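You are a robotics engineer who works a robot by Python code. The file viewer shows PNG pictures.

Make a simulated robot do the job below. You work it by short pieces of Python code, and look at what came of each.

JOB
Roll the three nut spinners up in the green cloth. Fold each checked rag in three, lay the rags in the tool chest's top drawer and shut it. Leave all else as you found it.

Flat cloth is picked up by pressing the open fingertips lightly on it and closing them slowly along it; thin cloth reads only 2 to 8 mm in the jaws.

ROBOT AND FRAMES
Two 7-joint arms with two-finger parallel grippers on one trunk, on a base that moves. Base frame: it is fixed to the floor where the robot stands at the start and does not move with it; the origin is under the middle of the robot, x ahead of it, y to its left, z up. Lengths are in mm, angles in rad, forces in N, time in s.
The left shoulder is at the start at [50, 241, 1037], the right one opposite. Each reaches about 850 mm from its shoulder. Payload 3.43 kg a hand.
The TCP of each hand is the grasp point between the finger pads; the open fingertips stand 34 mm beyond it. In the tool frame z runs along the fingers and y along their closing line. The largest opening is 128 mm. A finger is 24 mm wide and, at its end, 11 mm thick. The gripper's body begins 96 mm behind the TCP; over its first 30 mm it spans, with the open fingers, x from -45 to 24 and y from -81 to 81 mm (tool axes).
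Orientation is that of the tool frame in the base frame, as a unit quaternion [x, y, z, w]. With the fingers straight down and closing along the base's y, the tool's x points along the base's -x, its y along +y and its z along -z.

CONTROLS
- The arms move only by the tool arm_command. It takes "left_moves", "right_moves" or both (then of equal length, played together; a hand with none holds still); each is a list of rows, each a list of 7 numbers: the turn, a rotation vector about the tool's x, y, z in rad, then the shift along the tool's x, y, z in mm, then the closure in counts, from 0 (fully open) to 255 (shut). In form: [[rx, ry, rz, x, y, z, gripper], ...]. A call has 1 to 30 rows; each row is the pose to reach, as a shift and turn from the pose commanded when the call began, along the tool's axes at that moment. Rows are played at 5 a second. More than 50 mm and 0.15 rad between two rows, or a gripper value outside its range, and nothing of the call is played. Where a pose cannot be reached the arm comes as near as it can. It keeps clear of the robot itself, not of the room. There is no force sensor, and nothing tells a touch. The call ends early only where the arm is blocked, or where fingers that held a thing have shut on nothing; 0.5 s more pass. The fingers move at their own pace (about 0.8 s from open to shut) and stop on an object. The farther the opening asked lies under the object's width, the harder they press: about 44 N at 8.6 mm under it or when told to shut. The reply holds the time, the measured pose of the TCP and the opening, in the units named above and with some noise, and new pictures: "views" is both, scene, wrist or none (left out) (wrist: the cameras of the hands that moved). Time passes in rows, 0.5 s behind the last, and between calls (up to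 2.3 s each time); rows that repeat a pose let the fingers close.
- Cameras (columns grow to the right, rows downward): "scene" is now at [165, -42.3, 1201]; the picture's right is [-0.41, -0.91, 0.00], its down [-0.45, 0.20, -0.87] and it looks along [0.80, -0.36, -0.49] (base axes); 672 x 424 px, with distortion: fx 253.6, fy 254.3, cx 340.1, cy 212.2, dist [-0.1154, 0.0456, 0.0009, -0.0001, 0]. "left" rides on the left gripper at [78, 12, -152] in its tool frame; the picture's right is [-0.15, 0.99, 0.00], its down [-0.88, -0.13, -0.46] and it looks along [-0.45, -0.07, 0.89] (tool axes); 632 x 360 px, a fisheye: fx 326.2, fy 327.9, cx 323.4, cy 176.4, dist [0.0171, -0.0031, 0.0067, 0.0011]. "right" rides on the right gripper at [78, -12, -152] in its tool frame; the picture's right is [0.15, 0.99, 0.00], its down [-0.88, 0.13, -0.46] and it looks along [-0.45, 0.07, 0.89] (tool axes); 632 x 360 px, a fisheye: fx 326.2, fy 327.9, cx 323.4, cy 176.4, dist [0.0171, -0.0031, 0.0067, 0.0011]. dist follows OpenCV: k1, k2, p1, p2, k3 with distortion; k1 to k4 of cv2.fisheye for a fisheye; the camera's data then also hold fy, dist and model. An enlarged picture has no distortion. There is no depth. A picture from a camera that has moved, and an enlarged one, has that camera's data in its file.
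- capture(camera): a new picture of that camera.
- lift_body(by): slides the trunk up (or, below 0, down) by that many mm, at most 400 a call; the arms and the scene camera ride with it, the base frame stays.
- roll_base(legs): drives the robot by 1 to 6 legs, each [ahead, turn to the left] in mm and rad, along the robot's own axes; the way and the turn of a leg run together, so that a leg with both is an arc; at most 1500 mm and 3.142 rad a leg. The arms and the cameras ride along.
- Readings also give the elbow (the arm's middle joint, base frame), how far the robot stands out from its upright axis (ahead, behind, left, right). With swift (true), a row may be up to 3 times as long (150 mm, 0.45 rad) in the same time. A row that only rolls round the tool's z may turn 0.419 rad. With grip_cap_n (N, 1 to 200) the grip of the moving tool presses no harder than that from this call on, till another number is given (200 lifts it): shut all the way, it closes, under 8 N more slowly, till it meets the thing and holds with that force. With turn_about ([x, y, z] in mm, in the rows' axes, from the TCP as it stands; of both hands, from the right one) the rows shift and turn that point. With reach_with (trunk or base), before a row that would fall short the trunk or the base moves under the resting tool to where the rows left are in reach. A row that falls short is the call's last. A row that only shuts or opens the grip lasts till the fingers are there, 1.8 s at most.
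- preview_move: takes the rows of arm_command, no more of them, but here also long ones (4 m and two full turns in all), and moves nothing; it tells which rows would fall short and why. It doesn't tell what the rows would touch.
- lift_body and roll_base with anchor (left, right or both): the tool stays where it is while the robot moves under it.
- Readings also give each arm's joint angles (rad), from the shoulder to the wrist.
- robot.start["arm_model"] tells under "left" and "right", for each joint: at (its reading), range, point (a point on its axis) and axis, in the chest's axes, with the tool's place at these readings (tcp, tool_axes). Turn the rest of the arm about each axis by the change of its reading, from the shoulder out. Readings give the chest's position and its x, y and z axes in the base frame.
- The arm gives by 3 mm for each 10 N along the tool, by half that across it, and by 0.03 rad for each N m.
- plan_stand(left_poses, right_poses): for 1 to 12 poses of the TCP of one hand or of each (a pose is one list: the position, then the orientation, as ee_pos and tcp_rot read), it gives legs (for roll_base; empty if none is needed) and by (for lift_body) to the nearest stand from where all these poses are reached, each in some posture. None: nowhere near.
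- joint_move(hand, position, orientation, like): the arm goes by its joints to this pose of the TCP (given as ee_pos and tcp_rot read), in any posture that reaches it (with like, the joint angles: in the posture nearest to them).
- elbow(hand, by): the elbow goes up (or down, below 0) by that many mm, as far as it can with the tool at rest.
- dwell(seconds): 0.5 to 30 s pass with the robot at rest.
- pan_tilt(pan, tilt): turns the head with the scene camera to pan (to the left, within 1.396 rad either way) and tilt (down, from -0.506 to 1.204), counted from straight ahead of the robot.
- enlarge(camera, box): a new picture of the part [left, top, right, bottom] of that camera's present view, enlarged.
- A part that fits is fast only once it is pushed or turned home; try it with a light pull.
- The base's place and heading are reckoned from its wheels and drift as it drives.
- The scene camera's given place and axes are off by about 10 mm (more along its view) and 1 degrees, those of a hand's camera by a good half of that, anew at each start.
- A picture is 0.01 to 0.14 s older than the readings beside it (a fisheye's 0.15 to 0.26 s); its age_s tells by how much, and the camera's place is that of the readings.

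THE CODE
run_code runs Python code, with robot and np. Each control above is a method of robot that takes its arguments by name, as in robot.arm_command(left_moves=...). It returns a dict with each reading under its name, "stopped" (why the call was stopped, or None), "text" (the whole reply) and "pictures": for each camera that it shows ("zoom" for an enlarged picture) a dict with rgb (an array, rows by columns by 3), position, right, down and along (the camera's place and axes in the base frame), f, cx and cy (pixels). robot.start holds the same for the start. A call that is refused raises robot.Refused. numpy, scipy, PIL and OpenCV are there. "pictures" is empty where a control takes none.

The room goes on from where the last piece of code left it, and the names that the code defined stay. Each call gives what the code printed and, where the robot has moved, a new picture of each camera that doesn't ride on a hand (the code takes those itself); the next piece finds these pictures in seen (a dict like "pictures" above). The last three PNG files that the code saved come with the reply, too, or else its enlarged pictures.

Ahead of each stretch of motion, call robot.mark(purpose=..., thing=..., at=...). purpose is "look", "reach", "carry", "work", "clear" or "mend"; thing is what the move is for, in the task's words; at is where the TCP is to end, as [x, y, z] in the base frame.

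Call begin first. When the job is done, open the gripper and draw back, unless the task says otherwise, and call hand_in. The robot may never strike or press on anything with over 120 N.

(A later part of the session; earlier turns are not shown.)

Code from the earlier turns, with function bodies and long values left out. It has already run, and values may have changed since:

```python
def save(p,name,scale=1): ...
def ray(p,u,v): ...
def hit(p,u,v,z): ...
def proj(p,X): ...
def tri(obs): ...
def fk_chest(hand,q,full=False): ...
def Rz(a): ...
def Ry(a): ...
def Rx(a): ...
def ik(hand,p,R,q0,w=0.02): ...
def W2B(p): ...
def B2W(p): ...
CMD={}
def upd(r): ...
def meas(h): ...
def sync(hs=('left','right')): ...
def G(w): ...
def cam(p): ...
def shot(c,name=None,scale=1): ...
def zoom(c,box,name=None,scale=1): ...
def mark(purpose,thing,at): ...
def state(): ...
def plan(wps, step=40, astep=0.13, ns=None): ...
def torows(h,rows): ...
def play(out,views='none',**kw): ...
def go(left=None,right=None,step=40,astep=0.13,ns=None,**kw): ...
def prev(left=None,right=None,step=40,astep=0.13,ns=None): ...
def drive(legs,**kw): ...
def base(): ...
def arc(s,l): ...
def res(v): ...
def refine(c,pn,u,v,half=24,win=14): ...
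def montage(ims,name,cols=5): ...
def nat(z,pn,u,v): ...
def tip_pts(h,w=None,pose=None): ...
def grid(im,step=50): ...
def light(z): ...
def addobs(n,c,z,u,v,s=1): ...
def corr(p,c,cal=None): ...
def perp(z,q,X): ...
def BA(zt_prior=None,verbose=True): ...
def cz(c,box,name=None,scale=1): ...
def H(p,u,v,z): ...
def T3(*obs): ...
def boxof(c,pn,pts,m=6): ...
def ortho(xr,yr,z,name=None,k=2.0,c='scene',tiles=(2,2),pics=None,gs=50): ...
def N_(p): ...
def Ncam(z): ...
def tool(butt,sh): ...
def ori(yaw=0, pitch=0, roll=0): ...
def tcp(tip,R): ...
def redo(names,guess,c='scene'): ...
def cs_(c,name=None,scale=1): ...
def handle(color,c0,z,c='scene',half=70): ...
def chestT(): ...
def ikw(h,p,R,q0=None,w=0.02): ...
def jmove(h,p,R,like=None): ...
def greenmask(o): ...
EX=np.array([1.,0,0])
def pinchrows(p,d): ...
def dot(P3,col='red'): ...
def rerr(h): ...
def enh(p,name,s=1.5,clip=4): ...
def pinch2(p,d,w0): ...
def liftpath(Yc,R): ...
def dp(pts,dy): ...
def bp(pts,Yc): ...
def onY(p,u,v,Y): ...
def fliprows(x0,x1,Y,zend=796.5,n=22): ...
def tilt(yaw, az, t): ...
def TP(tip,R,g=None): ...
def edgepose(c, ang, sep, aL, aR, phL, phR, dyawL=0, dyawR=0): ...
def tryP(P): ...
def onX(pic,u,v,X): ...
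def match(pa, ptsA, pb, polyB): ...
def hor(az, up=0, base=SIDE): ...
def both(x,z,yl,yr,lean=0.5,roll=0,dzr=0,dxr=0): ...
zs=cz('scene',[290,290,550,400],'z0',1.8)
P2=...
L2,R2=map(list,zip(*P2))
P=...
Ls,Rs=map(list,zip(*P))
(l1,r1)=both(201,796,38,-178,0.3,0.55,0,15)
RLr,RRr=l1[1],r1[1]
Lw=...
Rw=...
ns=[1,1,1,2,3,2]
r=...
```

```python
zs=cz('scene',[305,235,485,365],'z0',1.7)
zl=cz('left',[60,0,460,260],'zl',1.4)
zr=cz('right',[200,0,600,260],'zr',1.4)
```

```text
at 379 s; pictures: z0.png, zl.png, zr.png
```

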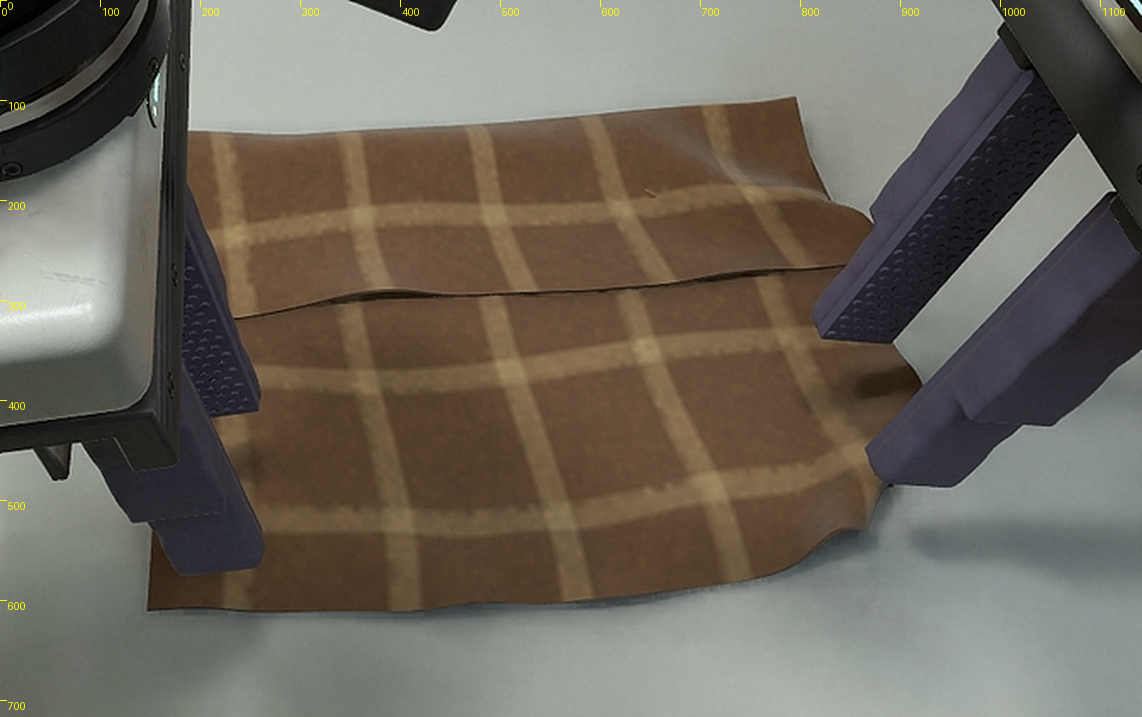

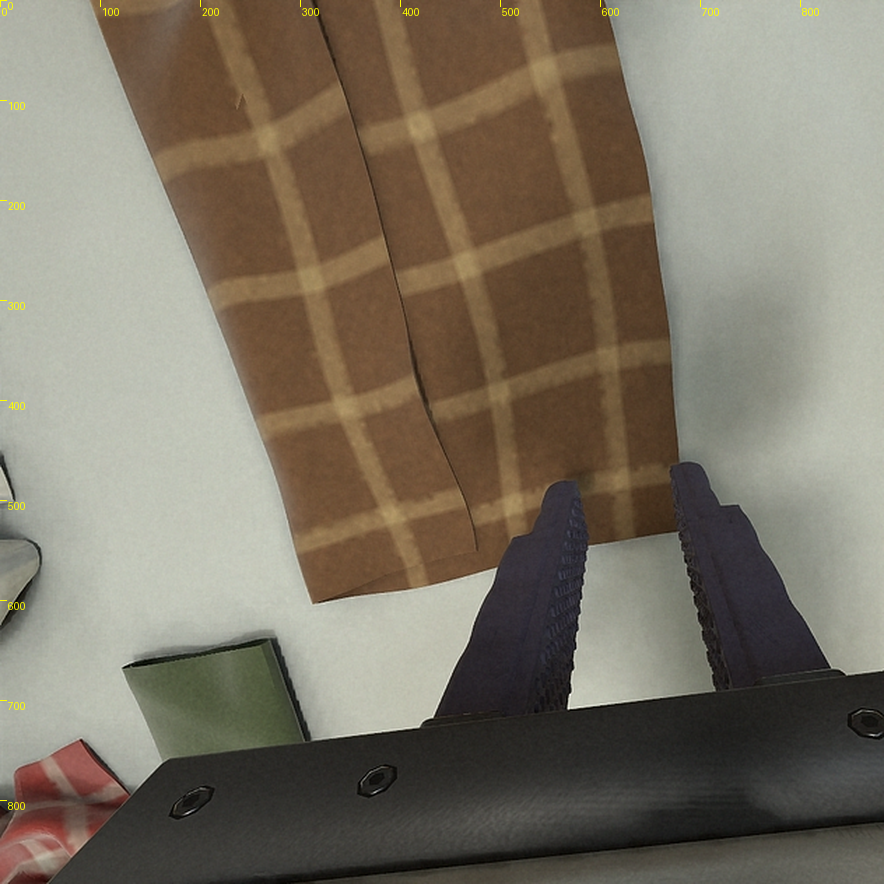

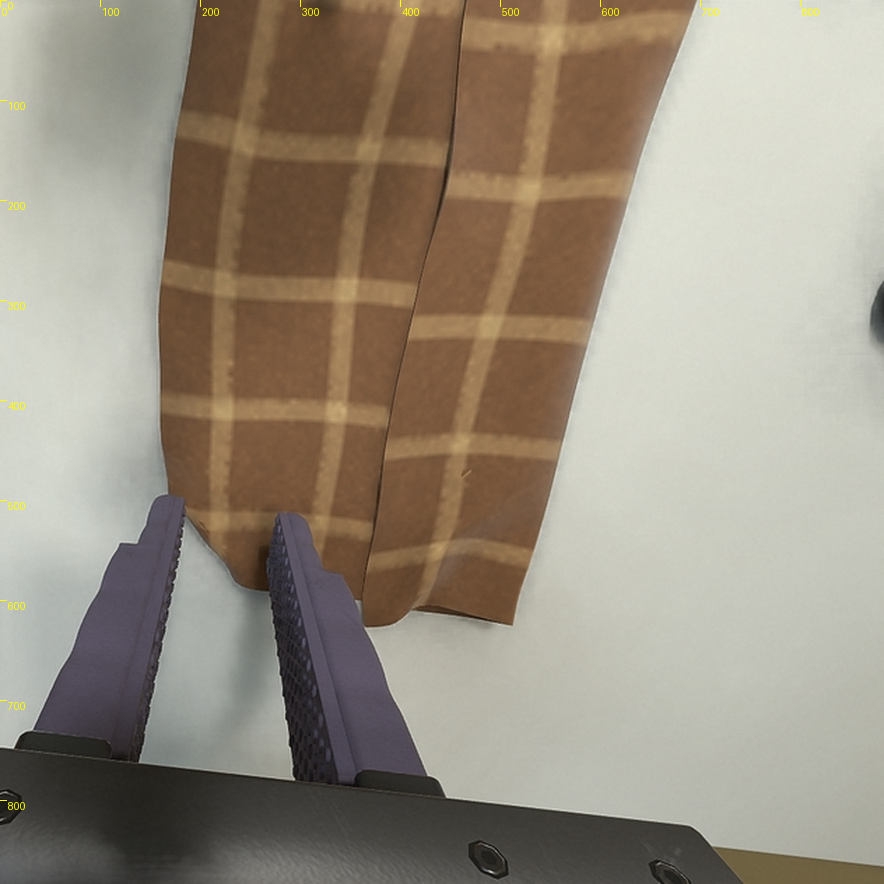

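```python
print('flap hem',[np.round(H(zl,u,v,785),0) for u,v in[(476,550),(430,410),(390,260),(345,95)]],[np.round(H(zr,u,v,785),0) for u,v in[(364,620),(390,400),(440,200)]])
print('apex',[np.round(H(zl,u,v,789),0) for u,v in[(314,602),(260,425),(210,295),(155,165)]],[np.round(H(zr,u,v,789),0) for u,v in[(513,624),(560,445),(625,200)]])
print('near hem L',[np.round(H(zl,u,v,781),1) for u,v in[(678,455),(670,350),(652,200),(617,60)]])
print('near hem R',[np.round(H(zr,u,v,783),1) for u,v in[(161,400),(162,440),(169,490),(190,520),(238,585),(265,590)]])
match(zs,[(600,597),(700,585),(750,578),(790,568),(840,528),(865,528)],zr,[(160,270),(159,330),(161,400),(162,440),(169,490),(190,520),(238,585)])
print('left corner',np.round(H(zs,148,609,781),1),np.round(H(zs,220,608,781),1))
```

```text
flap hem [array([191.,  47., 785.]), array([196., -14., 785.]), array([197., -70., 785.]), array([ 198., -123.,  785.])] [array([ 208., -203.,  785.]), array([ 196., -105.,  785.]), array([198., -31., 785.])]
apex [array([268.,  59., 789.]), array([266., -19., 789.]), array([268., -68., 789.]), array([ 272., -112.,  789.])] [array([ 276., -194.,  789.]), array([ 271., -112.,  789.]), array([266., -22., 789.])]
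near hem L [array([ 97.8,  19.8, 781. ]), array([ 95.8, -21.9, 781. ]), array([ 95.7, -74.7, 781. ]), array([ 101.9, -118.8,  781. ])]
near hem R [array([ 101.6, -119.5,  783. ]), array([ 103.9, -135.7,  783. ]), array([ 109.4, -156.5,  783. ]), array([ 120.3, -168.4,  783. ]), array([ 146.3, -195.5,  783. ]), array([ 159.1, -196.1,  783. ])]
(600, 597) [160. 287.] [ 96.8 -78.1 788.3] [0.0, 0.0]
(700, 585) [160. 372.] [ 100.2 -108.7  785.4] [0.0, 0.0]
(750, 578) [161. 413.] [ 102.4 -124.6  783.7] [0.0, 0.0]
(790, 568) [163. 444.] [ 104.5 -137.1  784.3] [0.1, 0.1]
(840, 528) [168. 480.] [ 109.4 -150.1  798.1] [0.1, 0.1]
(865, 528) [184. 512.] [ 117.1 -165.5  780.3] [0.0, 0.0]
left corner [100.9  52.7 781. ] [100.4  31.7 781. ]
at 379 s; pictures: none, as the robot has not moved
```

```python
def pinch3(p,d,w0,R=None):
    k=w0/34.
    return [(p+2*k*d,R,G(w0-4*k)),(p+4*k*d,R,G(w0-9*k)),(p+6*k*d,R,G(w0-14*k)),(p+8*k*d,R,G(w0-20*k)),(p+9*k*d+[0,0,1],R,255),(None,None,255)]
RLq=ori(np.pi/2,-0.27); RRq=ori(-np.pi/2,-0.27)
pl=tcp((121,34,782),RLq); pr=tcp((125,-138,782),RRq)
Lw=[(pl+[0,0,12],RLq,G(32)),(pl,RLq,G(32)),(pl,RLq,G(32))]+pinch3(pl,EX,32)
Rw=[(pr+[0,0,18],RRq,G(32)),(pr,RRq,G(32)),(pr,RRq,G(32))]+pinch3(pr,EX,32)
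ns=[2,2,1]+[1]*6
r=prev(left=Lw,right=Rw,ns=ns)
if 'every row' in r['text']:
    mark('reach','brown checked rag',pr)
    r=go(left=Lw,right=Rw,ns=ns)
    state()
    zl=cz('left',[180,20,470,280],'zl',1.1)
    zr=cz('right',[180,20,470,280],'zr',1.1)
```

```text
11 rows: every row is in reach
NOTE ["left joints allow a turn about the tool's z of: [2.793, -3.84]", "right joints allow a turn about the tool's z of: [3.316, -2.618]"]
left [128.8   42.92 817.3 ] cmd-d [-0.67 -0.15  1.53] rot err 0.004 w 0.0 q [2.126, 0.449, -2.133, 2.11, -1.206, 0.817, -0.159] elb [  76.  370. 1179.]
right [ 133.45 -146.73  817.2 ] cmd-d [-0.02  0.34  1.43] rot err 0.009 w 2.3 q [1.611, 1.012, -1.59, 2.22, -1.45, 1.311, -0.379] elb [   6. -484. 1044.]
robot [-221.75    7.77] hd -0.004 chest [-224.08    9.84 1036.8 ] t 381.4 stopped None
at 382 s; pictures: scene, zl.png, zr.png
```

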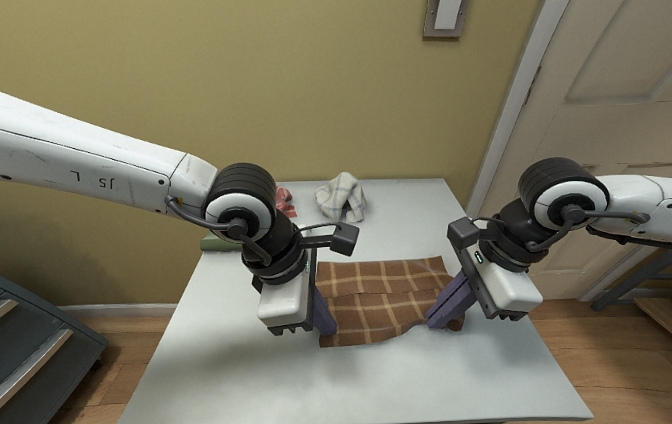

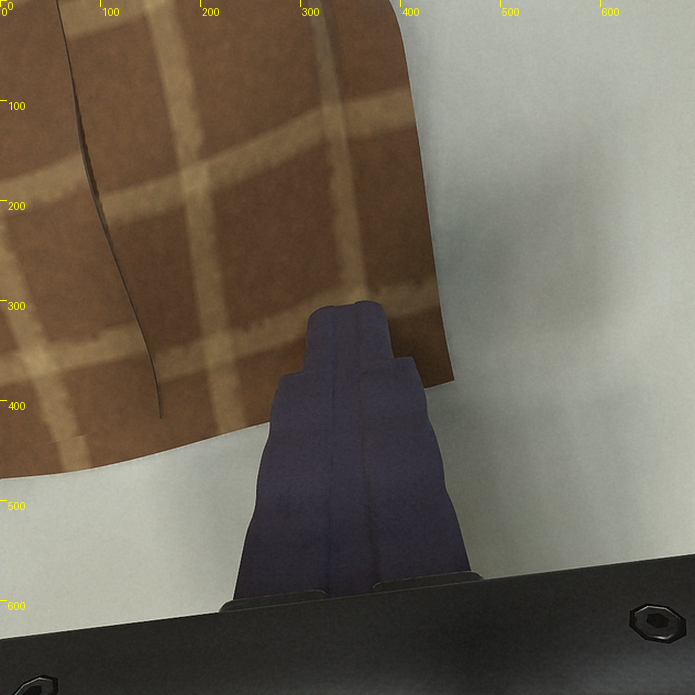

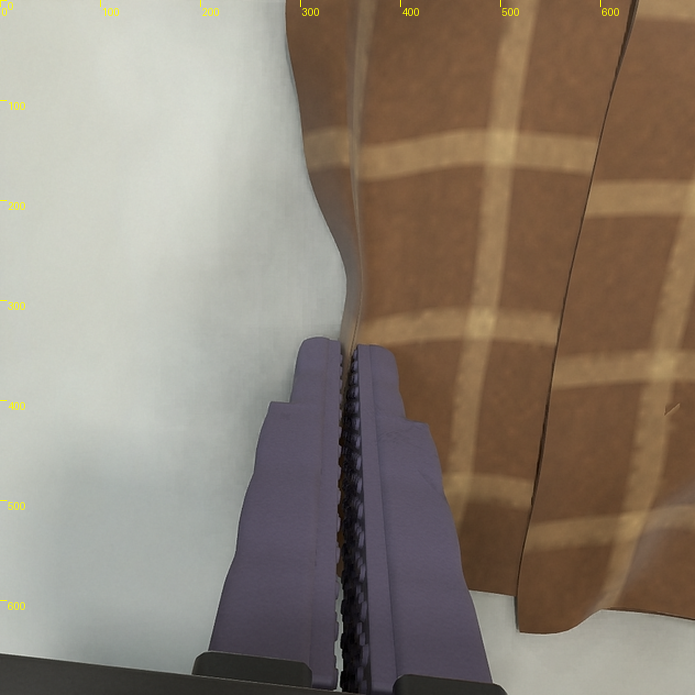

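```python
pc=CMD['left'][0]
Lw=[(pc+[0,2,14],RLq,255),TP((128,44,835),RLq,G(36)),TP((128,44,835),RLq,G(36))]
Rw=[(None,None,None),TP((143,-138,803),RRq),TP((165,-138,826),Ry(0.15)@RRq)]
ns=[1,2,2]
r=prev(left=Lw,right=Rw,ns=ns)
if 'every row' in r['text']:
    mark('mend','brown checked rag',Lw[-1][0])
    r=go(left=Lw,right=Rw,ns=ns)
    state()
    zl=cz('left',[130,0,470,280],'zl',1.3)
    zs=cz('scene',[305,235,485,365],'z0',1.7)
```

```text
5 rows: every row is in reach
NOTE ["left joints allow a turn about the tool's z of: [2.793, -3.84]", "right joints allow a turn about the tool's z of: [3.84, -2.443]"]
left [127.58  53.55 868.2 ] cmd-d [-0.42  0.48  0.43] rot err 0.002 w 36.1 q [2.225, 0.524, -2.059, 2.114, -1.063, 0.935, -0.236] elb [  53.  390. 1196.]
right [ 170.44 -147.58  857.8 ] cmd-d [ 0.54 -0.51 -0.6 ] rot err 0.010 w 2.3 q [1.688, 0.89, -1.56, 1.929, -1.204, 1.471, -0.515] elb [  35. -460. 1060.]
robot [-221.75    7.77] hd -0.004 chest [-223.76    9.67 1034.8 ] t 383.0 stopped None
at 383 s; pictures: scene, zl.png, z0.png
```

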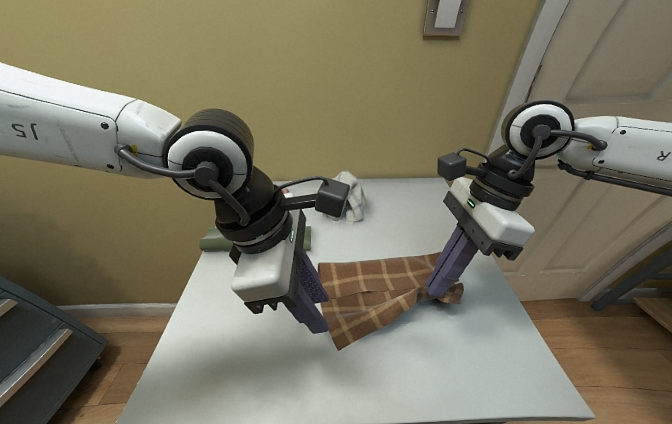

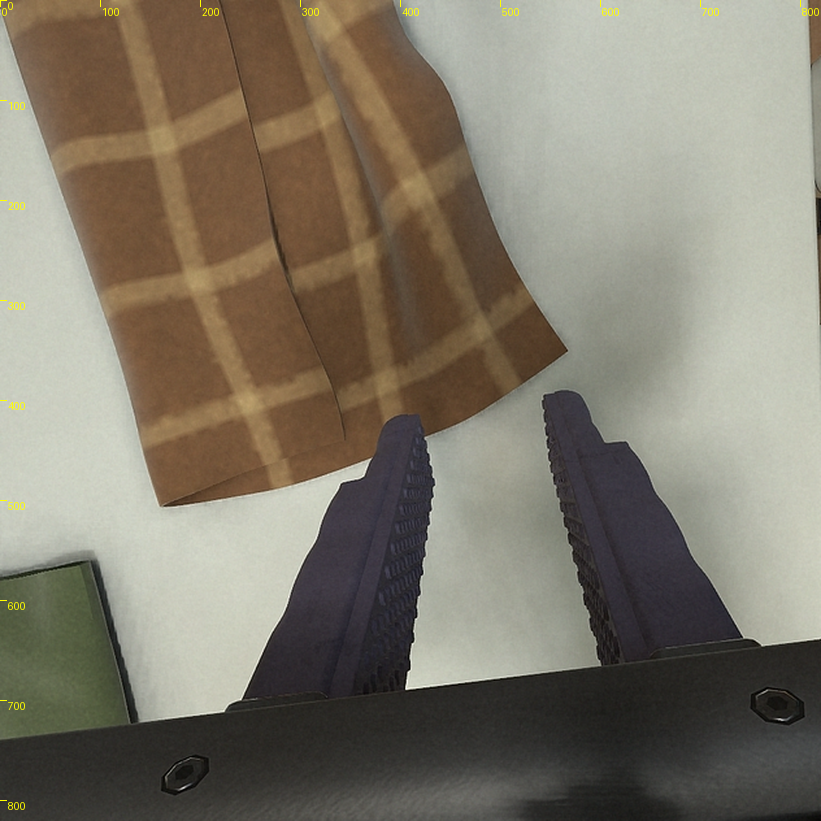

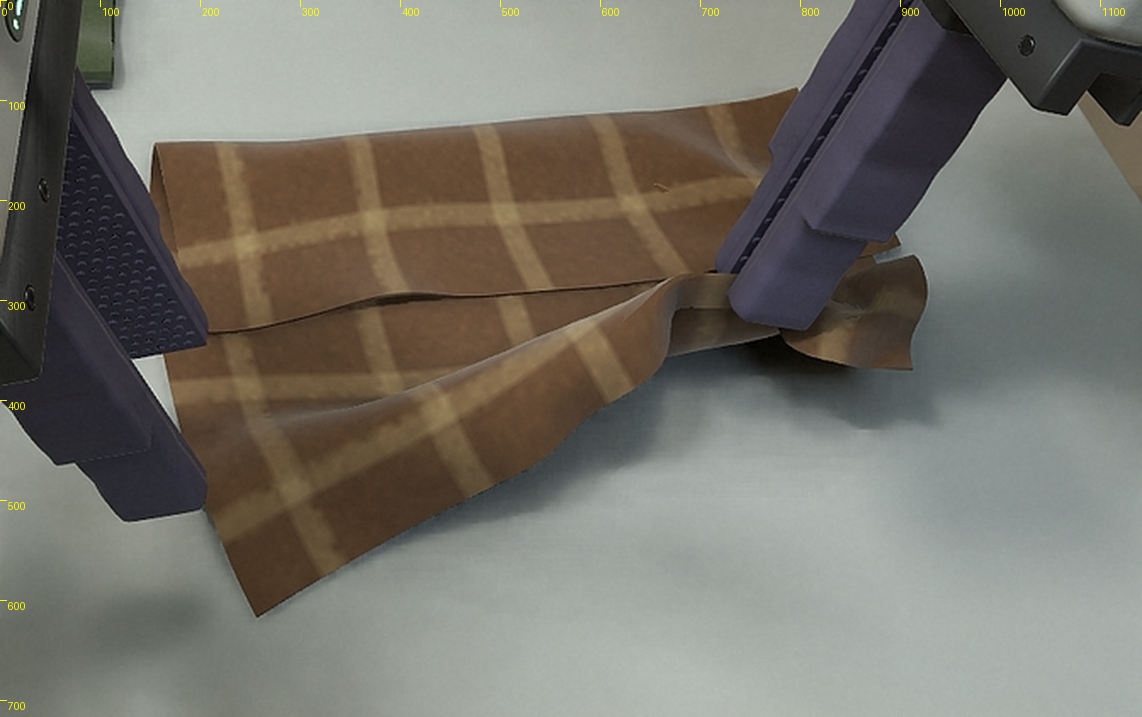

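```python
print('corner',T3((zl,567,350),(zs,257,616)))
print('stripe crossings',T3((zl,487,328),(zs,300,488)),T3((zl,418,190),(zs,445,415)),T3((zl,335,20),(zs,588,335)),sep='\n')
print('hem at stripes',T3((zl,522,290),(zs,335,570)),T3((zl,470,155),(zs,485,488)))
print('side hem',T3((zl,510,390),(zs,222,535)))
print('2nd stripe',T3((zl,390,372),(zs,250,385)))
print('right corner',np.round(H(zs,913,369,800)))
```

```text
corner (array([ 96.  ,  21.19, 783.58]), [0.2, 0.2])
stripe crossings
(array([124.06,   8.79, 801.06]), [1.4, 1.4])
(array([139.74, -35.7 , 810.52]), [1.5, 1.5])
(array([154.87, -79.78, 825.38]), [2.3, 2.3])
hem at stripes (array([109.53,  -2.56, 779.89]), [0.0, 0.0]) (array([121.94, -45.98, 800.73]), [1.4, 1.4])
side hem (array([118.94,  31.84, 784.3 ]), [0.9, 0.9])
2nd stripe (array([160.78,  20.61, 795.45]), [0.9, 0.9])
right corner [ 156. -190.  800.]
at 383 s; pictures: none, as the robot has not moved
```

```python
e=np.array([0.94,0.34,0]); RLq=ori(np.pi/2+0.33,-0.25)
pl=tcp((122,16,781.5),RLq)
Lw=[(pl+[0,0,22],RLq,G(36)),(pl,RLq,G(36))]+pinch3(pl,e,36)
ns=[3,2]+[1]*6
r=prev(left=Lw,ns=ns)
if 'every row' in r['text']:
    mark('mend','brown checked rag',pl)
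    r=go(left=Lw,ns=ns)
    state()
    zl=cz('left',[130,0,470,280],'zl',1.3)
```

```text
11 rows: every row is in reach
NOTE ["left joints allow a turn about the tool's z of: [3.316, -3.491]"]
left [128.15  26.06 817.5 ] cmd-d [-0.09 -1.14  2.06] rot err 0.004 w 2.3 q [2.243, 0.304, -2.206, 2.133, -1.234, 0.705, 0.304] elb [  69.  328. 1214.]
right [ 170.23 -146.6   857.9 ] cmd-d [ 0.34  0.47 -0.5 ] rot err 0.006 w 2.3 q [1.684, 0.887, -1.562, 1.925, -1.204, 1.47, -0.515] elb [  36. -459. 1061.]
robot [-221.75    7.77] hd -0.004 chest [-223.77    9.77 1036.4 ] t 385.4 stopped None
at 385 s; pictures: scene, zl.png
```

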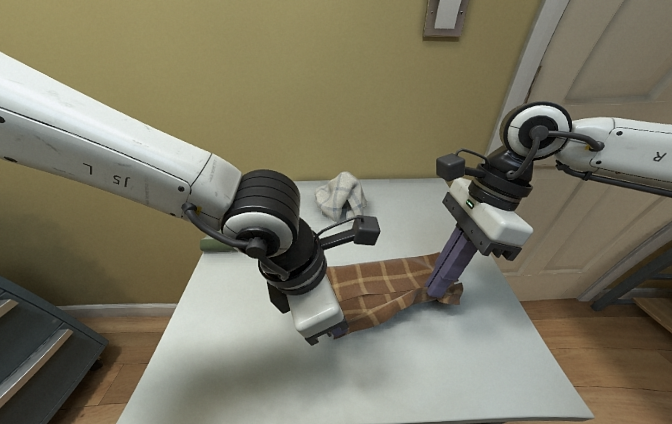

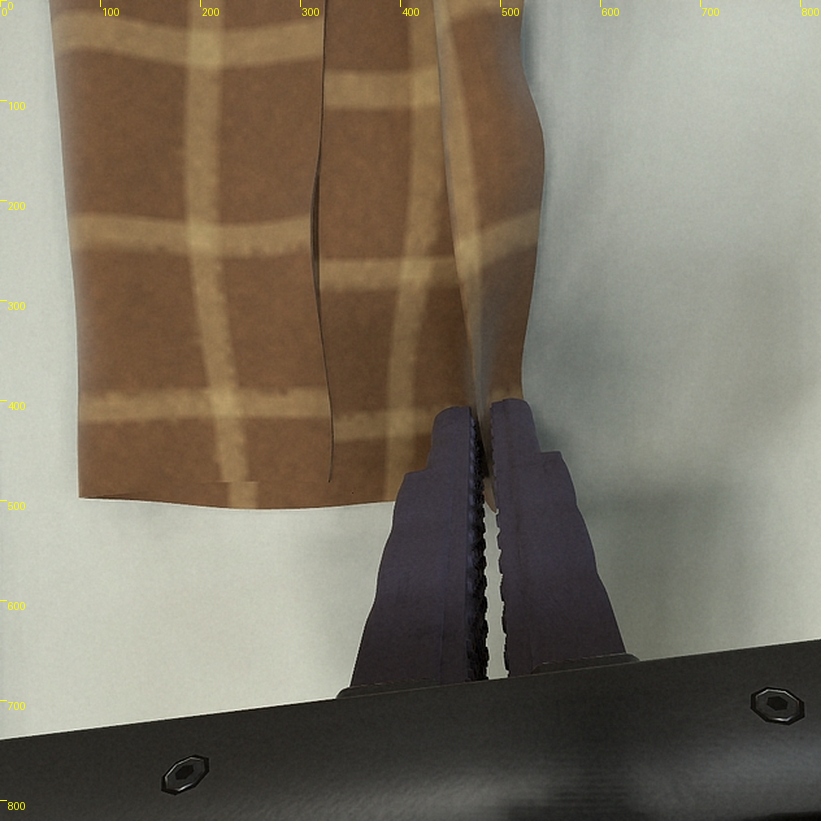

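```python
Lw=[TP((150,30,812),ori(np.pi/2+0.15,-0.27)),TP((190,38,827),Ry(0.25)@ori(np.pi/2,-0.27)),TP((221,38,815),Ry(0.45)@ori(np.pi/2,-0.27)),TP((229,38,801),Ry(0.55)@ori(np.pi/2,-0.27))]
Rw=[TP((172,-138,828),Ry(0.15)@RRq),TP((197,-138,829),Ry(0.25)@RRq),TP((227,-138,817),Ry(0.45)@RRq),TP((236,-138,802),Ry(0.55)@RRq)]
ns=[2,2,2,2]
r=prev(left=Lw,right=Rw,ns=ns)
if 'every row' in r['text']:
    mark('work','brown checked rag',Rw[-1][0])
    r=go(left=Lw,right=Rw,ns=ns)
    state()
    o=ortho((130,330),(-250,100),792,'o0',k=2.8)
    zl=cz('left',[130,0,470,280],'zl',1.1)
    zr=cz('right',[180,0,520,280],'zr',1.1)
```

```text
8 rows: every row is in reach
NOTE ["left joints allow a turn about the tool's z of: [2.269, -4.014]", "right joints allow a turn about the tool's z of: [4.189, -2.094]"]
left [244.9  44.1 829. ] cmd-d [-1.22 -2.97  0.06] rot err 0.010 w 2.3 q [1.731, 0.195, -1.962, 0.995, -0.668, 1.587, -0.82] elb [ 131.  292. 1078.]
right [ 253.52 -143.12  830.6 ] cmd-d [0.4  3.95 0.66] rot err 0.019 w 2.3 q [1.56, 0.48, -1.595, 1.063, -1.016, 1.812, -0.862] elb [ 110. -358. 1033.]
robot [-221.75    7.77] hd -0.004 chest [-223.88    9.86 1036.4 ] t 387.5 stopped None
at 387 s; pictures: scene, o0.png, zl.png, zr.png
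```

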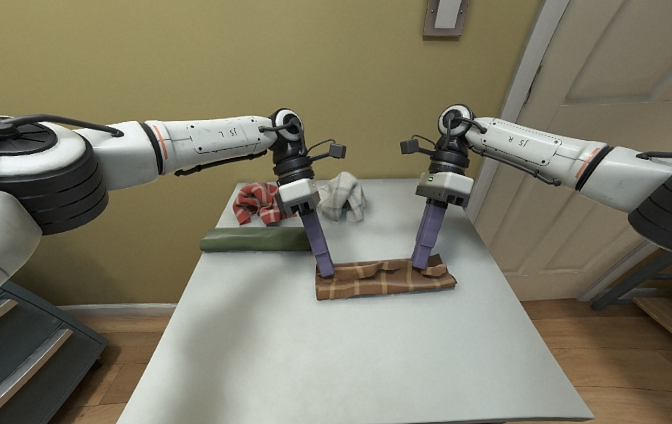

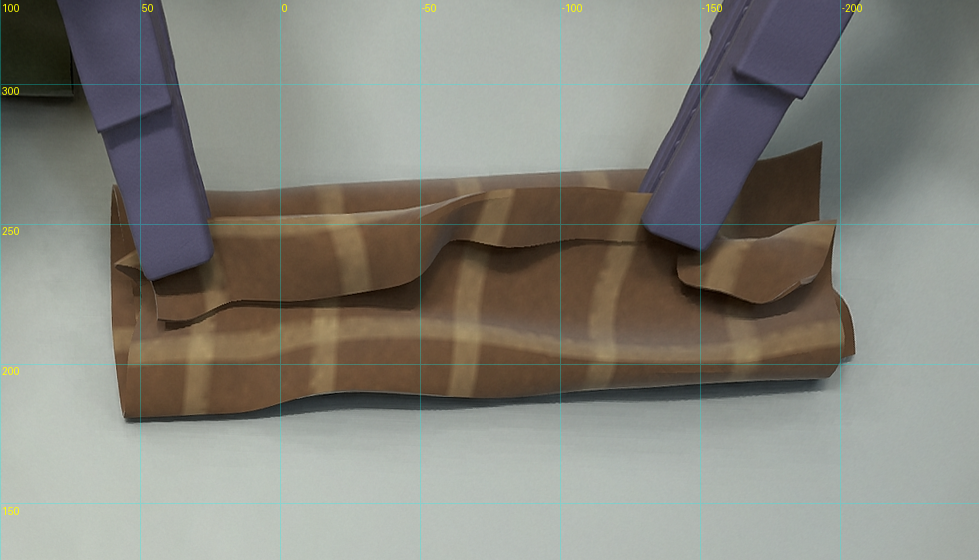

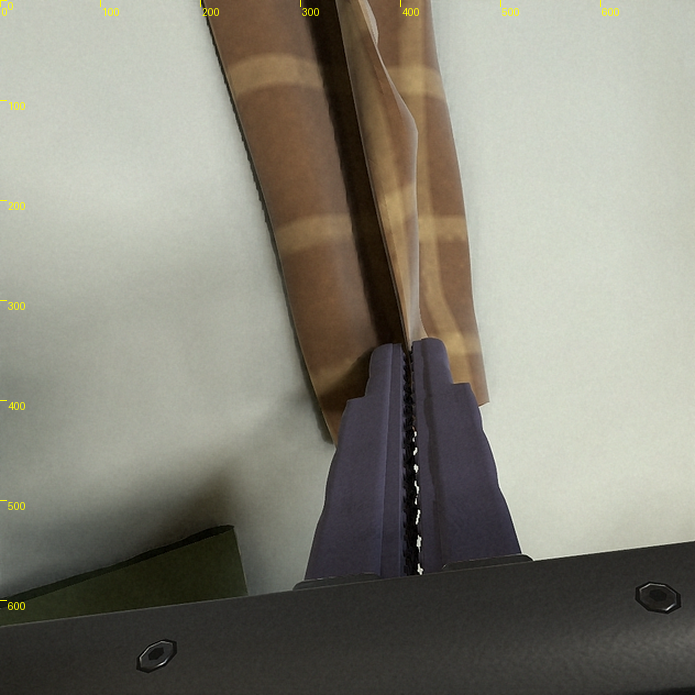

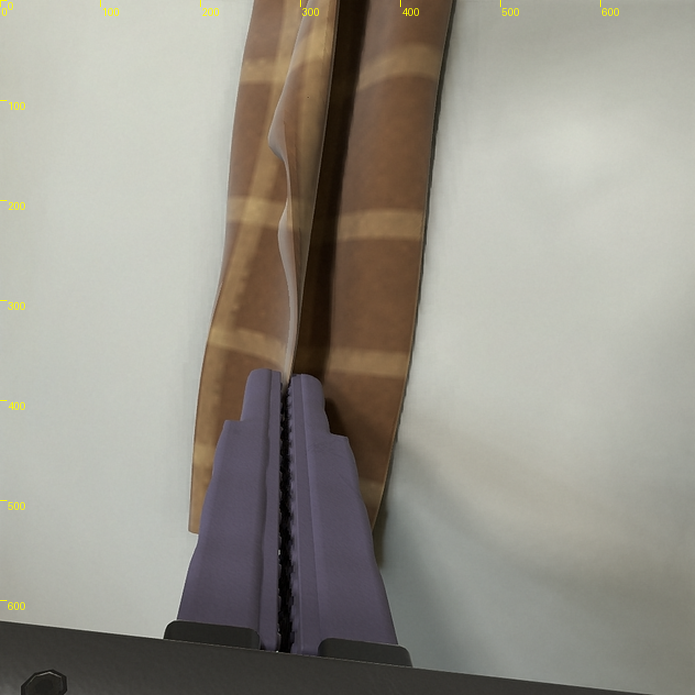

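```python
(pl,Rl,_),(pr,Rr,_)=CMD['left'],CMD['right']
Lw=[(pl+[2,-4,2],Rl,G(12)),(pl+[8,-4,5],Rl,G(26)),(pl+[28,-2,12],Rl,G(30)),(pl+[55,10,45],Ry(-0.2)@Rl,G(30))]
Rw=[(pr+[2,4,2],Rr,G(12)),(pr+[8,4,5],Rr,G(26)),(pr+[28,2,12],Rr,G(30)),(pr+[55,-5,45],Ry(-0.2)@Rr,G(30))]
ns=[1,2,2,3]
r=prev(left=Lw,right=Rw,ns=ns)
if 'every row' in r['text']:
    mark('clear','brown checked rag',Rw[-1][0])
    r=go(left=Lw,right=Rw,ns=ns)
    state()
```

```text
8 rows: every row is in reach
NOTE ["left joints allow a turn about the tool's z of: [2.094, -4.014]", "right joints allow a turn about the tool's z of: [4.189, -2.094]"]
left [301.97  57.01 874.  ] cmd-d [ 0.84 -0.06  0.06] rot err 0.006 w 30.0 q [1.829, 0.157, -1.976, 0.857, -0.717, 1.599, -0.913] elb [ 128.  281. 1108.]
right [ 308.93 -151.8   875.4 ] cmd-d [0.8  0.27 0.46] rot err 0.001 w 29.6 q [1.669, 0.426, -1.576, 0.93, -1.107, 1.805, -0.953] elb [ 115. -342. 1064.]
robot [-221.75    7.77] hd -0.004 chest [-223.37    9.81 1036.  ] t 389.6 stopped None
at 390 s; pictures: scene
```

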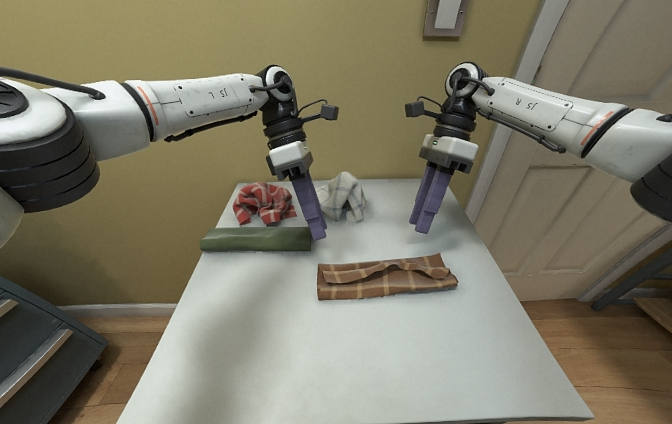

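```python
zs=cz('scene',[305,235,470,315],'z0',1.8)
zl=cz('left',[230,0,520,280],'zl',1.2)
zr=cz('right',[130,0,420,280],'zr',1.2)
```

```text
at 390 s; pictures: z0.png, zl.png, zr.png
```

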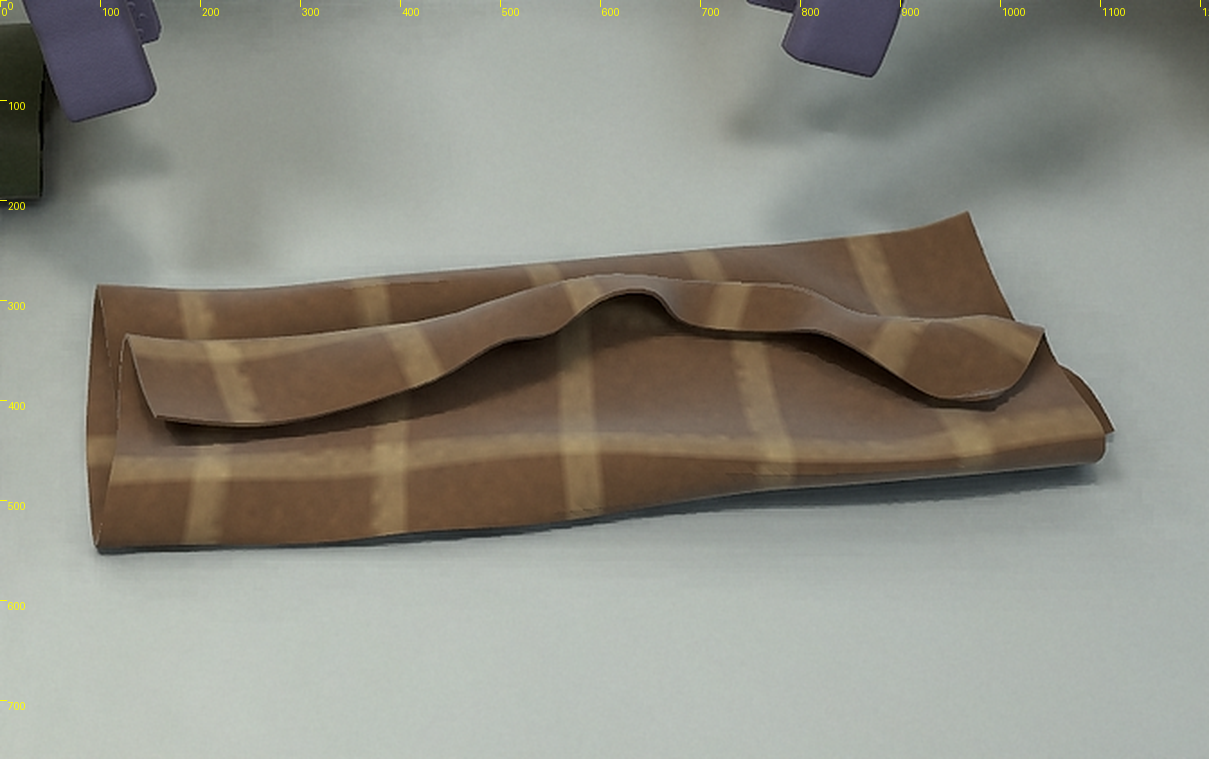

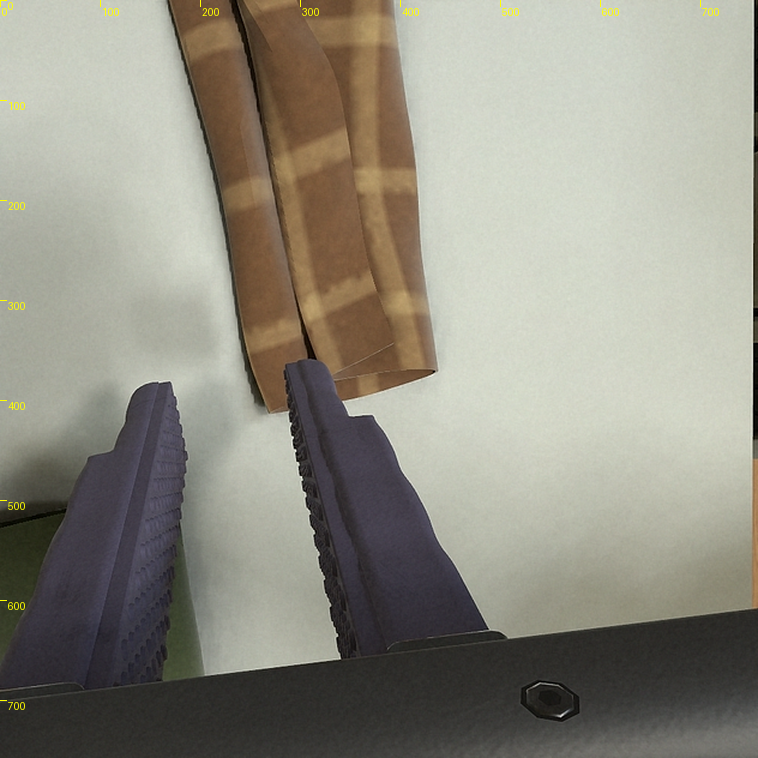

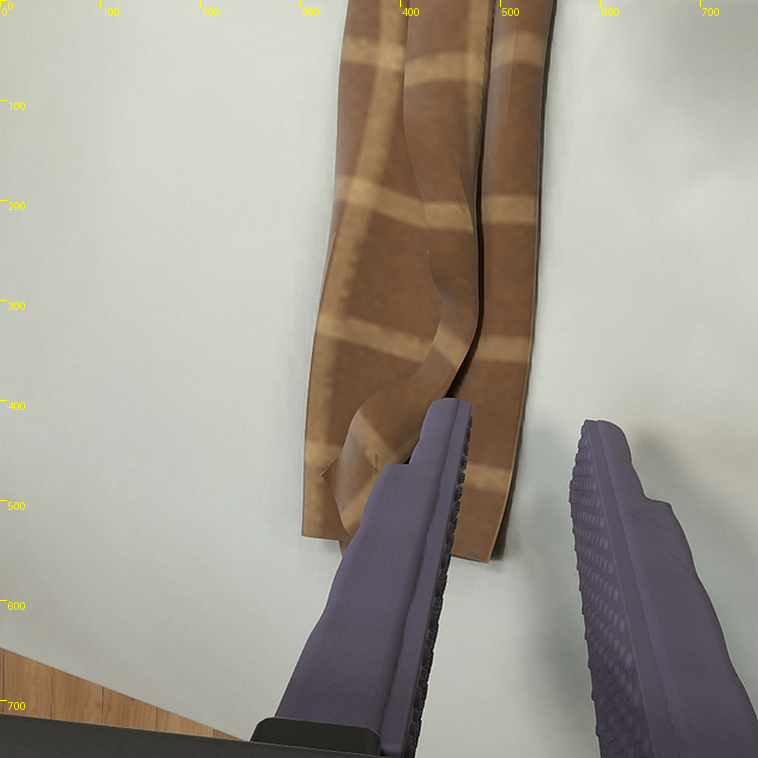

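```python
print('edge L')
match(zs,[(156,416),(240,424),(330,412),(430,382),(500,343)],zl,[(394,344),(378,285),(362,220),(349,130),(338,65),(315,20),(305,0)])
print('edge R')
match(zs,[(560,328),(630,290),(700,326),(800,330),(880,367),(950,399),(1010,392)],zr,[(408,0),(403,85),(410,150),(427,215),(431,260),(440,300),(434,345),(412,378),(365,398),(345,430),(335,455),(322,474),(340,520)])
print('crease L'); match(zs,[(128,335),(220,338),(400,324),(500,297)],zl,[(334,378),(318,355),(300,300),(275,170),(255,70),(240,0)])
print('crease R'); match(zs,[(620,275),(740,282),(810,288),(880,316)],zr,[(490,0),(482,120),(478,220),(476,320),(450,385),(420,430)])
print('flap stripe crossings',T3((zs,213,463),(zl,398,300)),T3((zs,388,456),(zl,368,180)),T3((zs,578,443),(zr,380,188)),T3((zs,765,448),(zr,325,325)),T3((zs,945,432),(zr,315,455)),sep='\n')
print('near fold ends',T3((zs,98,546),(zl,437,371)),T3((zs,1104,455),(zr,303,537)))
print('far fold ends',T3((zs,98,286),(zl,268,413)),T3((zs,968,213),(zr,488,562)))
```

```text
edge L
(156, 416) [393. 342.] [212.7  38.7 800. ] [0.0, 0.0]
(240, 424) [378. 285.] [213.4  17.6 794.5] [0.2, 0.2]
(330, 412) [361. 216.] [216.8  -6.3 793.8] [0.2, 0.2]
(430, 382) [350. 137.] [221.1 -32.  799.3] [0.3, 0.3]
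(500, 343) [338.  68.] [226.9 -50.7 807.1] [0.0, 0.0]
edge R
(560, 328) [422. 194.] [235.9 -68.5 801. ] [0.1, 0.1]
(630, 290) [431. 255.] [244.1 -88.3 805.7] [0.1, 0.1]
(700, 326) [437. 320.] [ 242.8 -109.   791.3] [0.0, 0.0]
(800, 330) [401. 383.] [ 234.8 -133.1  798.6] [0.1, 0.1]
(880, 367) [352. 418.] [ 219.1 -148.8  802.9] [0.0, 0.0]
(950, 399) [334. 457.] [ 210.9 -165.1  799.6] [0.0, 0.0]
(1010, 392) [331. 498.] [ 212.  -181.   800.3] [0.1, 0.1]
crease L
(128, 335) [332. 375.] [238.6  46.6 799.9] [0.1, 0.1]
(220, 338) [303. 309.] [243.   22.1 791.8] [0.1, 0.1]
(400, 324) [274. 166.] [246.5 -27.  790.9] [0.3, 0.3]
(500, 297) [255.  70.] [251.  -55.1 795.8] [0.1, 0.1]
crease R
(620, 275) [477. 268.] [257.4 -89.6 795.8] [0.2, 0.2]
(740, 282) [459. 362.] [ 254.8 -122.4  794.6] [0.0, 0.0]
(810, 288) [436. 407.] [ 249.3 -139.6  798. ] [0.2, 0.2]
(880, 316) [421. 428.] [ 241.8 -152.9  794.8] [4.3, 4.3]
flap stripe crossings
(array([203.98,  24.34, 791.67]), [0.2, 0.2])
(array([208.14, -20.4 , 786.15]), [0.4, 0.4])
(array([210.65, -67.73, 787.  ]), [2.7, 2.7])
(array([ 200.14, -116.13,  796.39]), [1.0, 1.0])
(array([ 202.47, -164.01,  797.88]), [2.5, 2.5])
near fold ends (array([185.53,  53.64, 785.24]), [0.2, 0.2]) (array([ 196.93, -201.45,  793.87]), [0.3, 0.3])
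far fold ends (array([261.91,  56.18, 792.1 ]), [0.4, 0.4]) (array([ 276.6 , -192.96,  795.51]), [0.5, 0.5])
at 390 s; pictures: none, as the robot has not moved
```

```python
RLq=ori(np.pi/2,-0.27); RRq=ori(-np.pi/2,-0.27); w=80
def wl(x,z): return TP((x+w/2,32,z+3.2),RLq,G(w))
def wr(x,z): return TP((x+w/2,-137,z+3.2),RRq,G(w))
Lw=[wl(204,815),wl(204,790),wl(214,790.5)]
Rw=[wr(212,815),wr(212,791),wr(226,791)]
ns=[4,2,2]
r=prev(left=Lw,right=Rw,ns=ns)
if 'every row' in r['text']:
    mark('mend','brown checked rag',Rw[-1][0])
    r=go(left=Lw,right=Rw,ns=ns)
    state()
    zs=cz('scene',[305,235,470,315],'z0',1.8)
    zl=cz('left',[230,0,520,280],'zl',1.2)
    zr=cz('right',[130,0,420,280],'zr',1.2)
```

```text
8 rows: every row is in reach
NOTE ["left joints allow a turn about the tool's z of: [2.443, -4.014]", "right joints allow a turn about the tool's z of: [4.014, -2.269]"]
left [254.35  41.27 825.9 ] cmd-d [ 0.35  0.2  -0.57] rot err 0.005 w 80.2 q [1.988, 0.367, -2.087, 1.604, -1.009, 0.993, -0.578] elb [ 101.  345. 1147.]
right [ 266.22 -145.31  826.1 ] cmd-d [ 0.22  0.76 -0.87] rot err 0.004 w 80.2 q [1.646, 0.763, -1.621, 1.665, -1.347, 1.353, -0.691] elb [  63. -431. 1053.]
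robot [-221.75    7.77] hd -0.004 chest [-223.57    9.79 1036.5 ] t 391.6 stopped None
at 392 s; pictures: scene, z0.png, zl.png, zr.png
```

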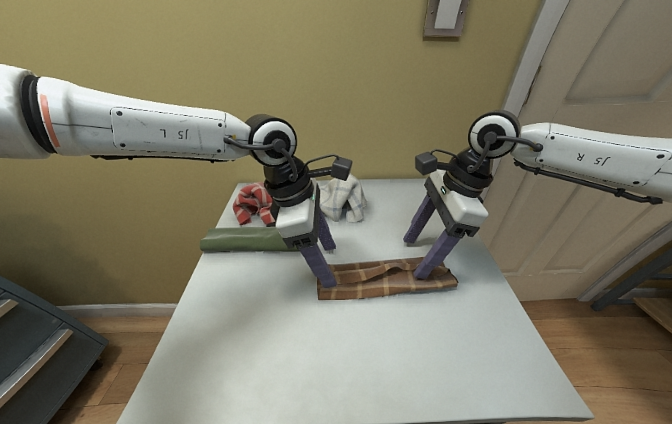

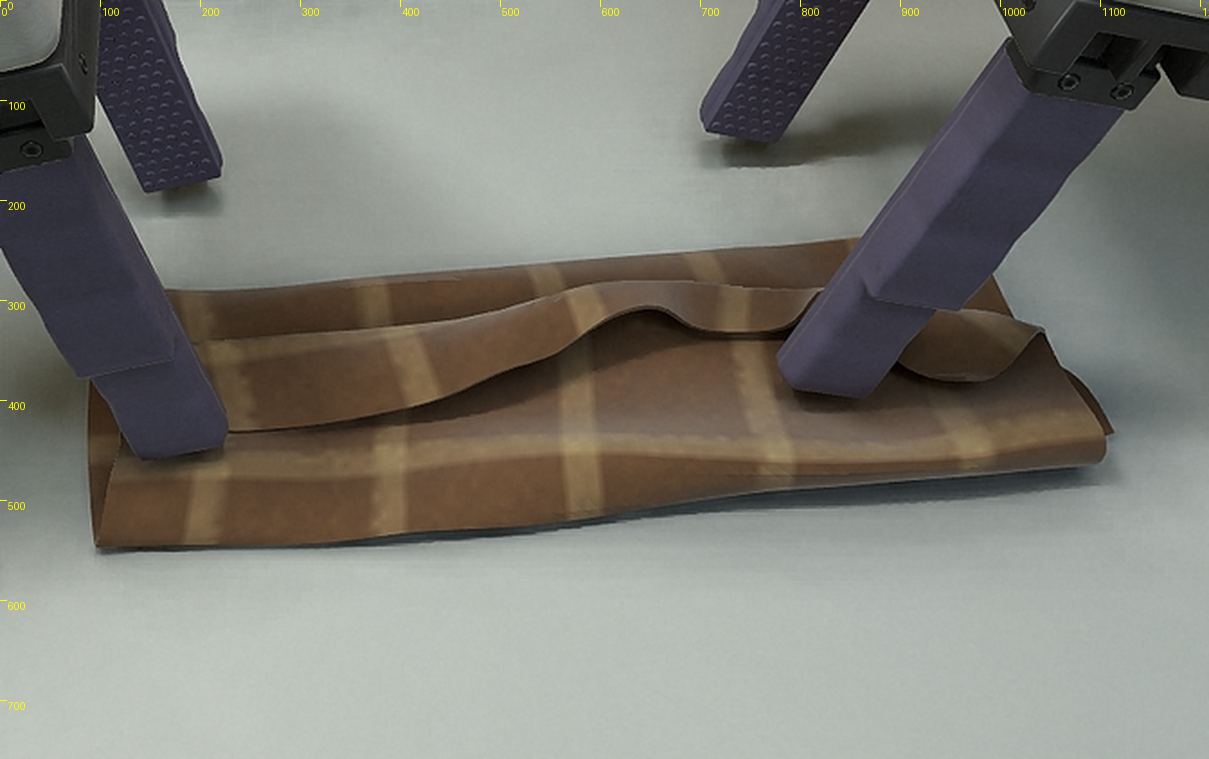

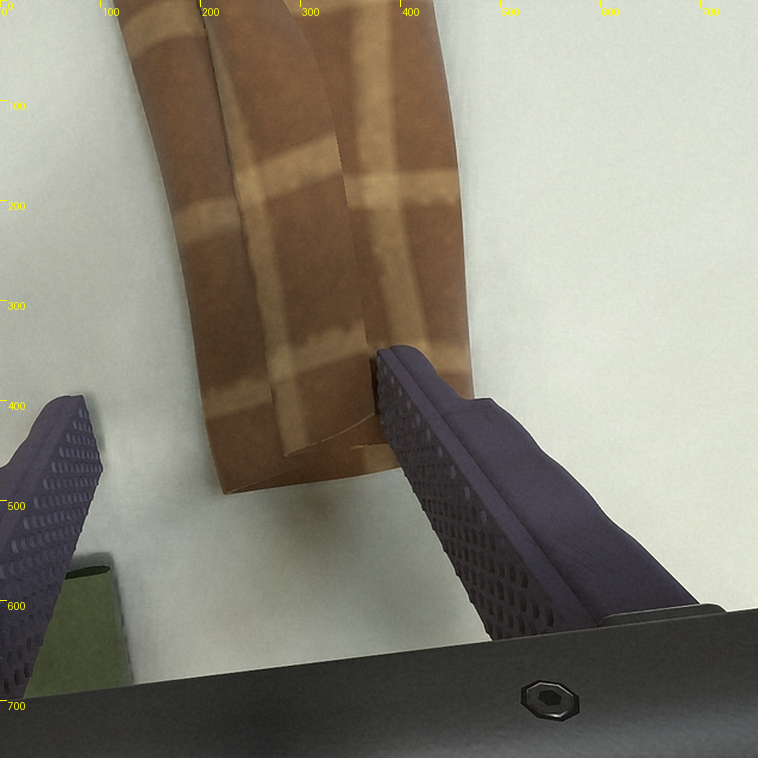

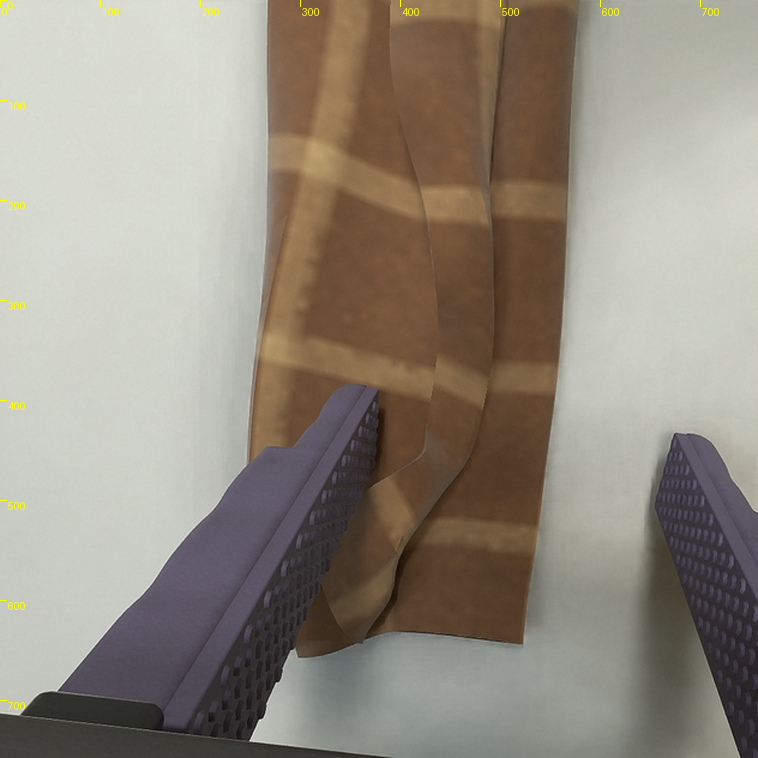

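```python
Lw=[wl(215,787.5),wl(219,788),wl(223,796),wl(230,804),wl(240,809)]
Rw=[wr(227,791),wr(229,793),wr(233,798),wr(239,804),wr(246,807)]
ns=[1,1,2,2,2]
r=go(left=Lw,right=Rw,ns=ns)
state()
zs=cz('scene',[305,235,470,315],'z0',1.8)
zl=cz('left',[230,0,520,280],'zl',1.2)
zr=cz('right',[130,0,420,280],'zr',1.2)
```

```text
NOTE ["left joints allow a turn about the tool's z of: [2.443, -4.014]", "right joints allow a turn about the tool's z of: [3.84, -2.269]"]
left [279.67  41.4  844.4 ] cmd-d [-0.33  0.34 -0.57] rot err 0.007 w 80.2 q [1.974, 0.342, -2.049, 1.477, -0.972, 1.075, -0.651] elb [ 105.  337. 1145.]
right [ 286.57 -145.69  842.9 ] cmd-d [ 0.57  0.38 -0.07] rot err 0.006 w 80.2 q [1.665, 0.716, -1.6, 1.564, -1.321, 1.396, -0.738] elb [  71. -420. 1059.]
robot [-221.75    7.77] hd -0.004 chest [-223.67    9.78 1036.5 ] t 393.8 stopped None
at 394 s; pictures: scene, z0.png, zl.png, zr.png
```

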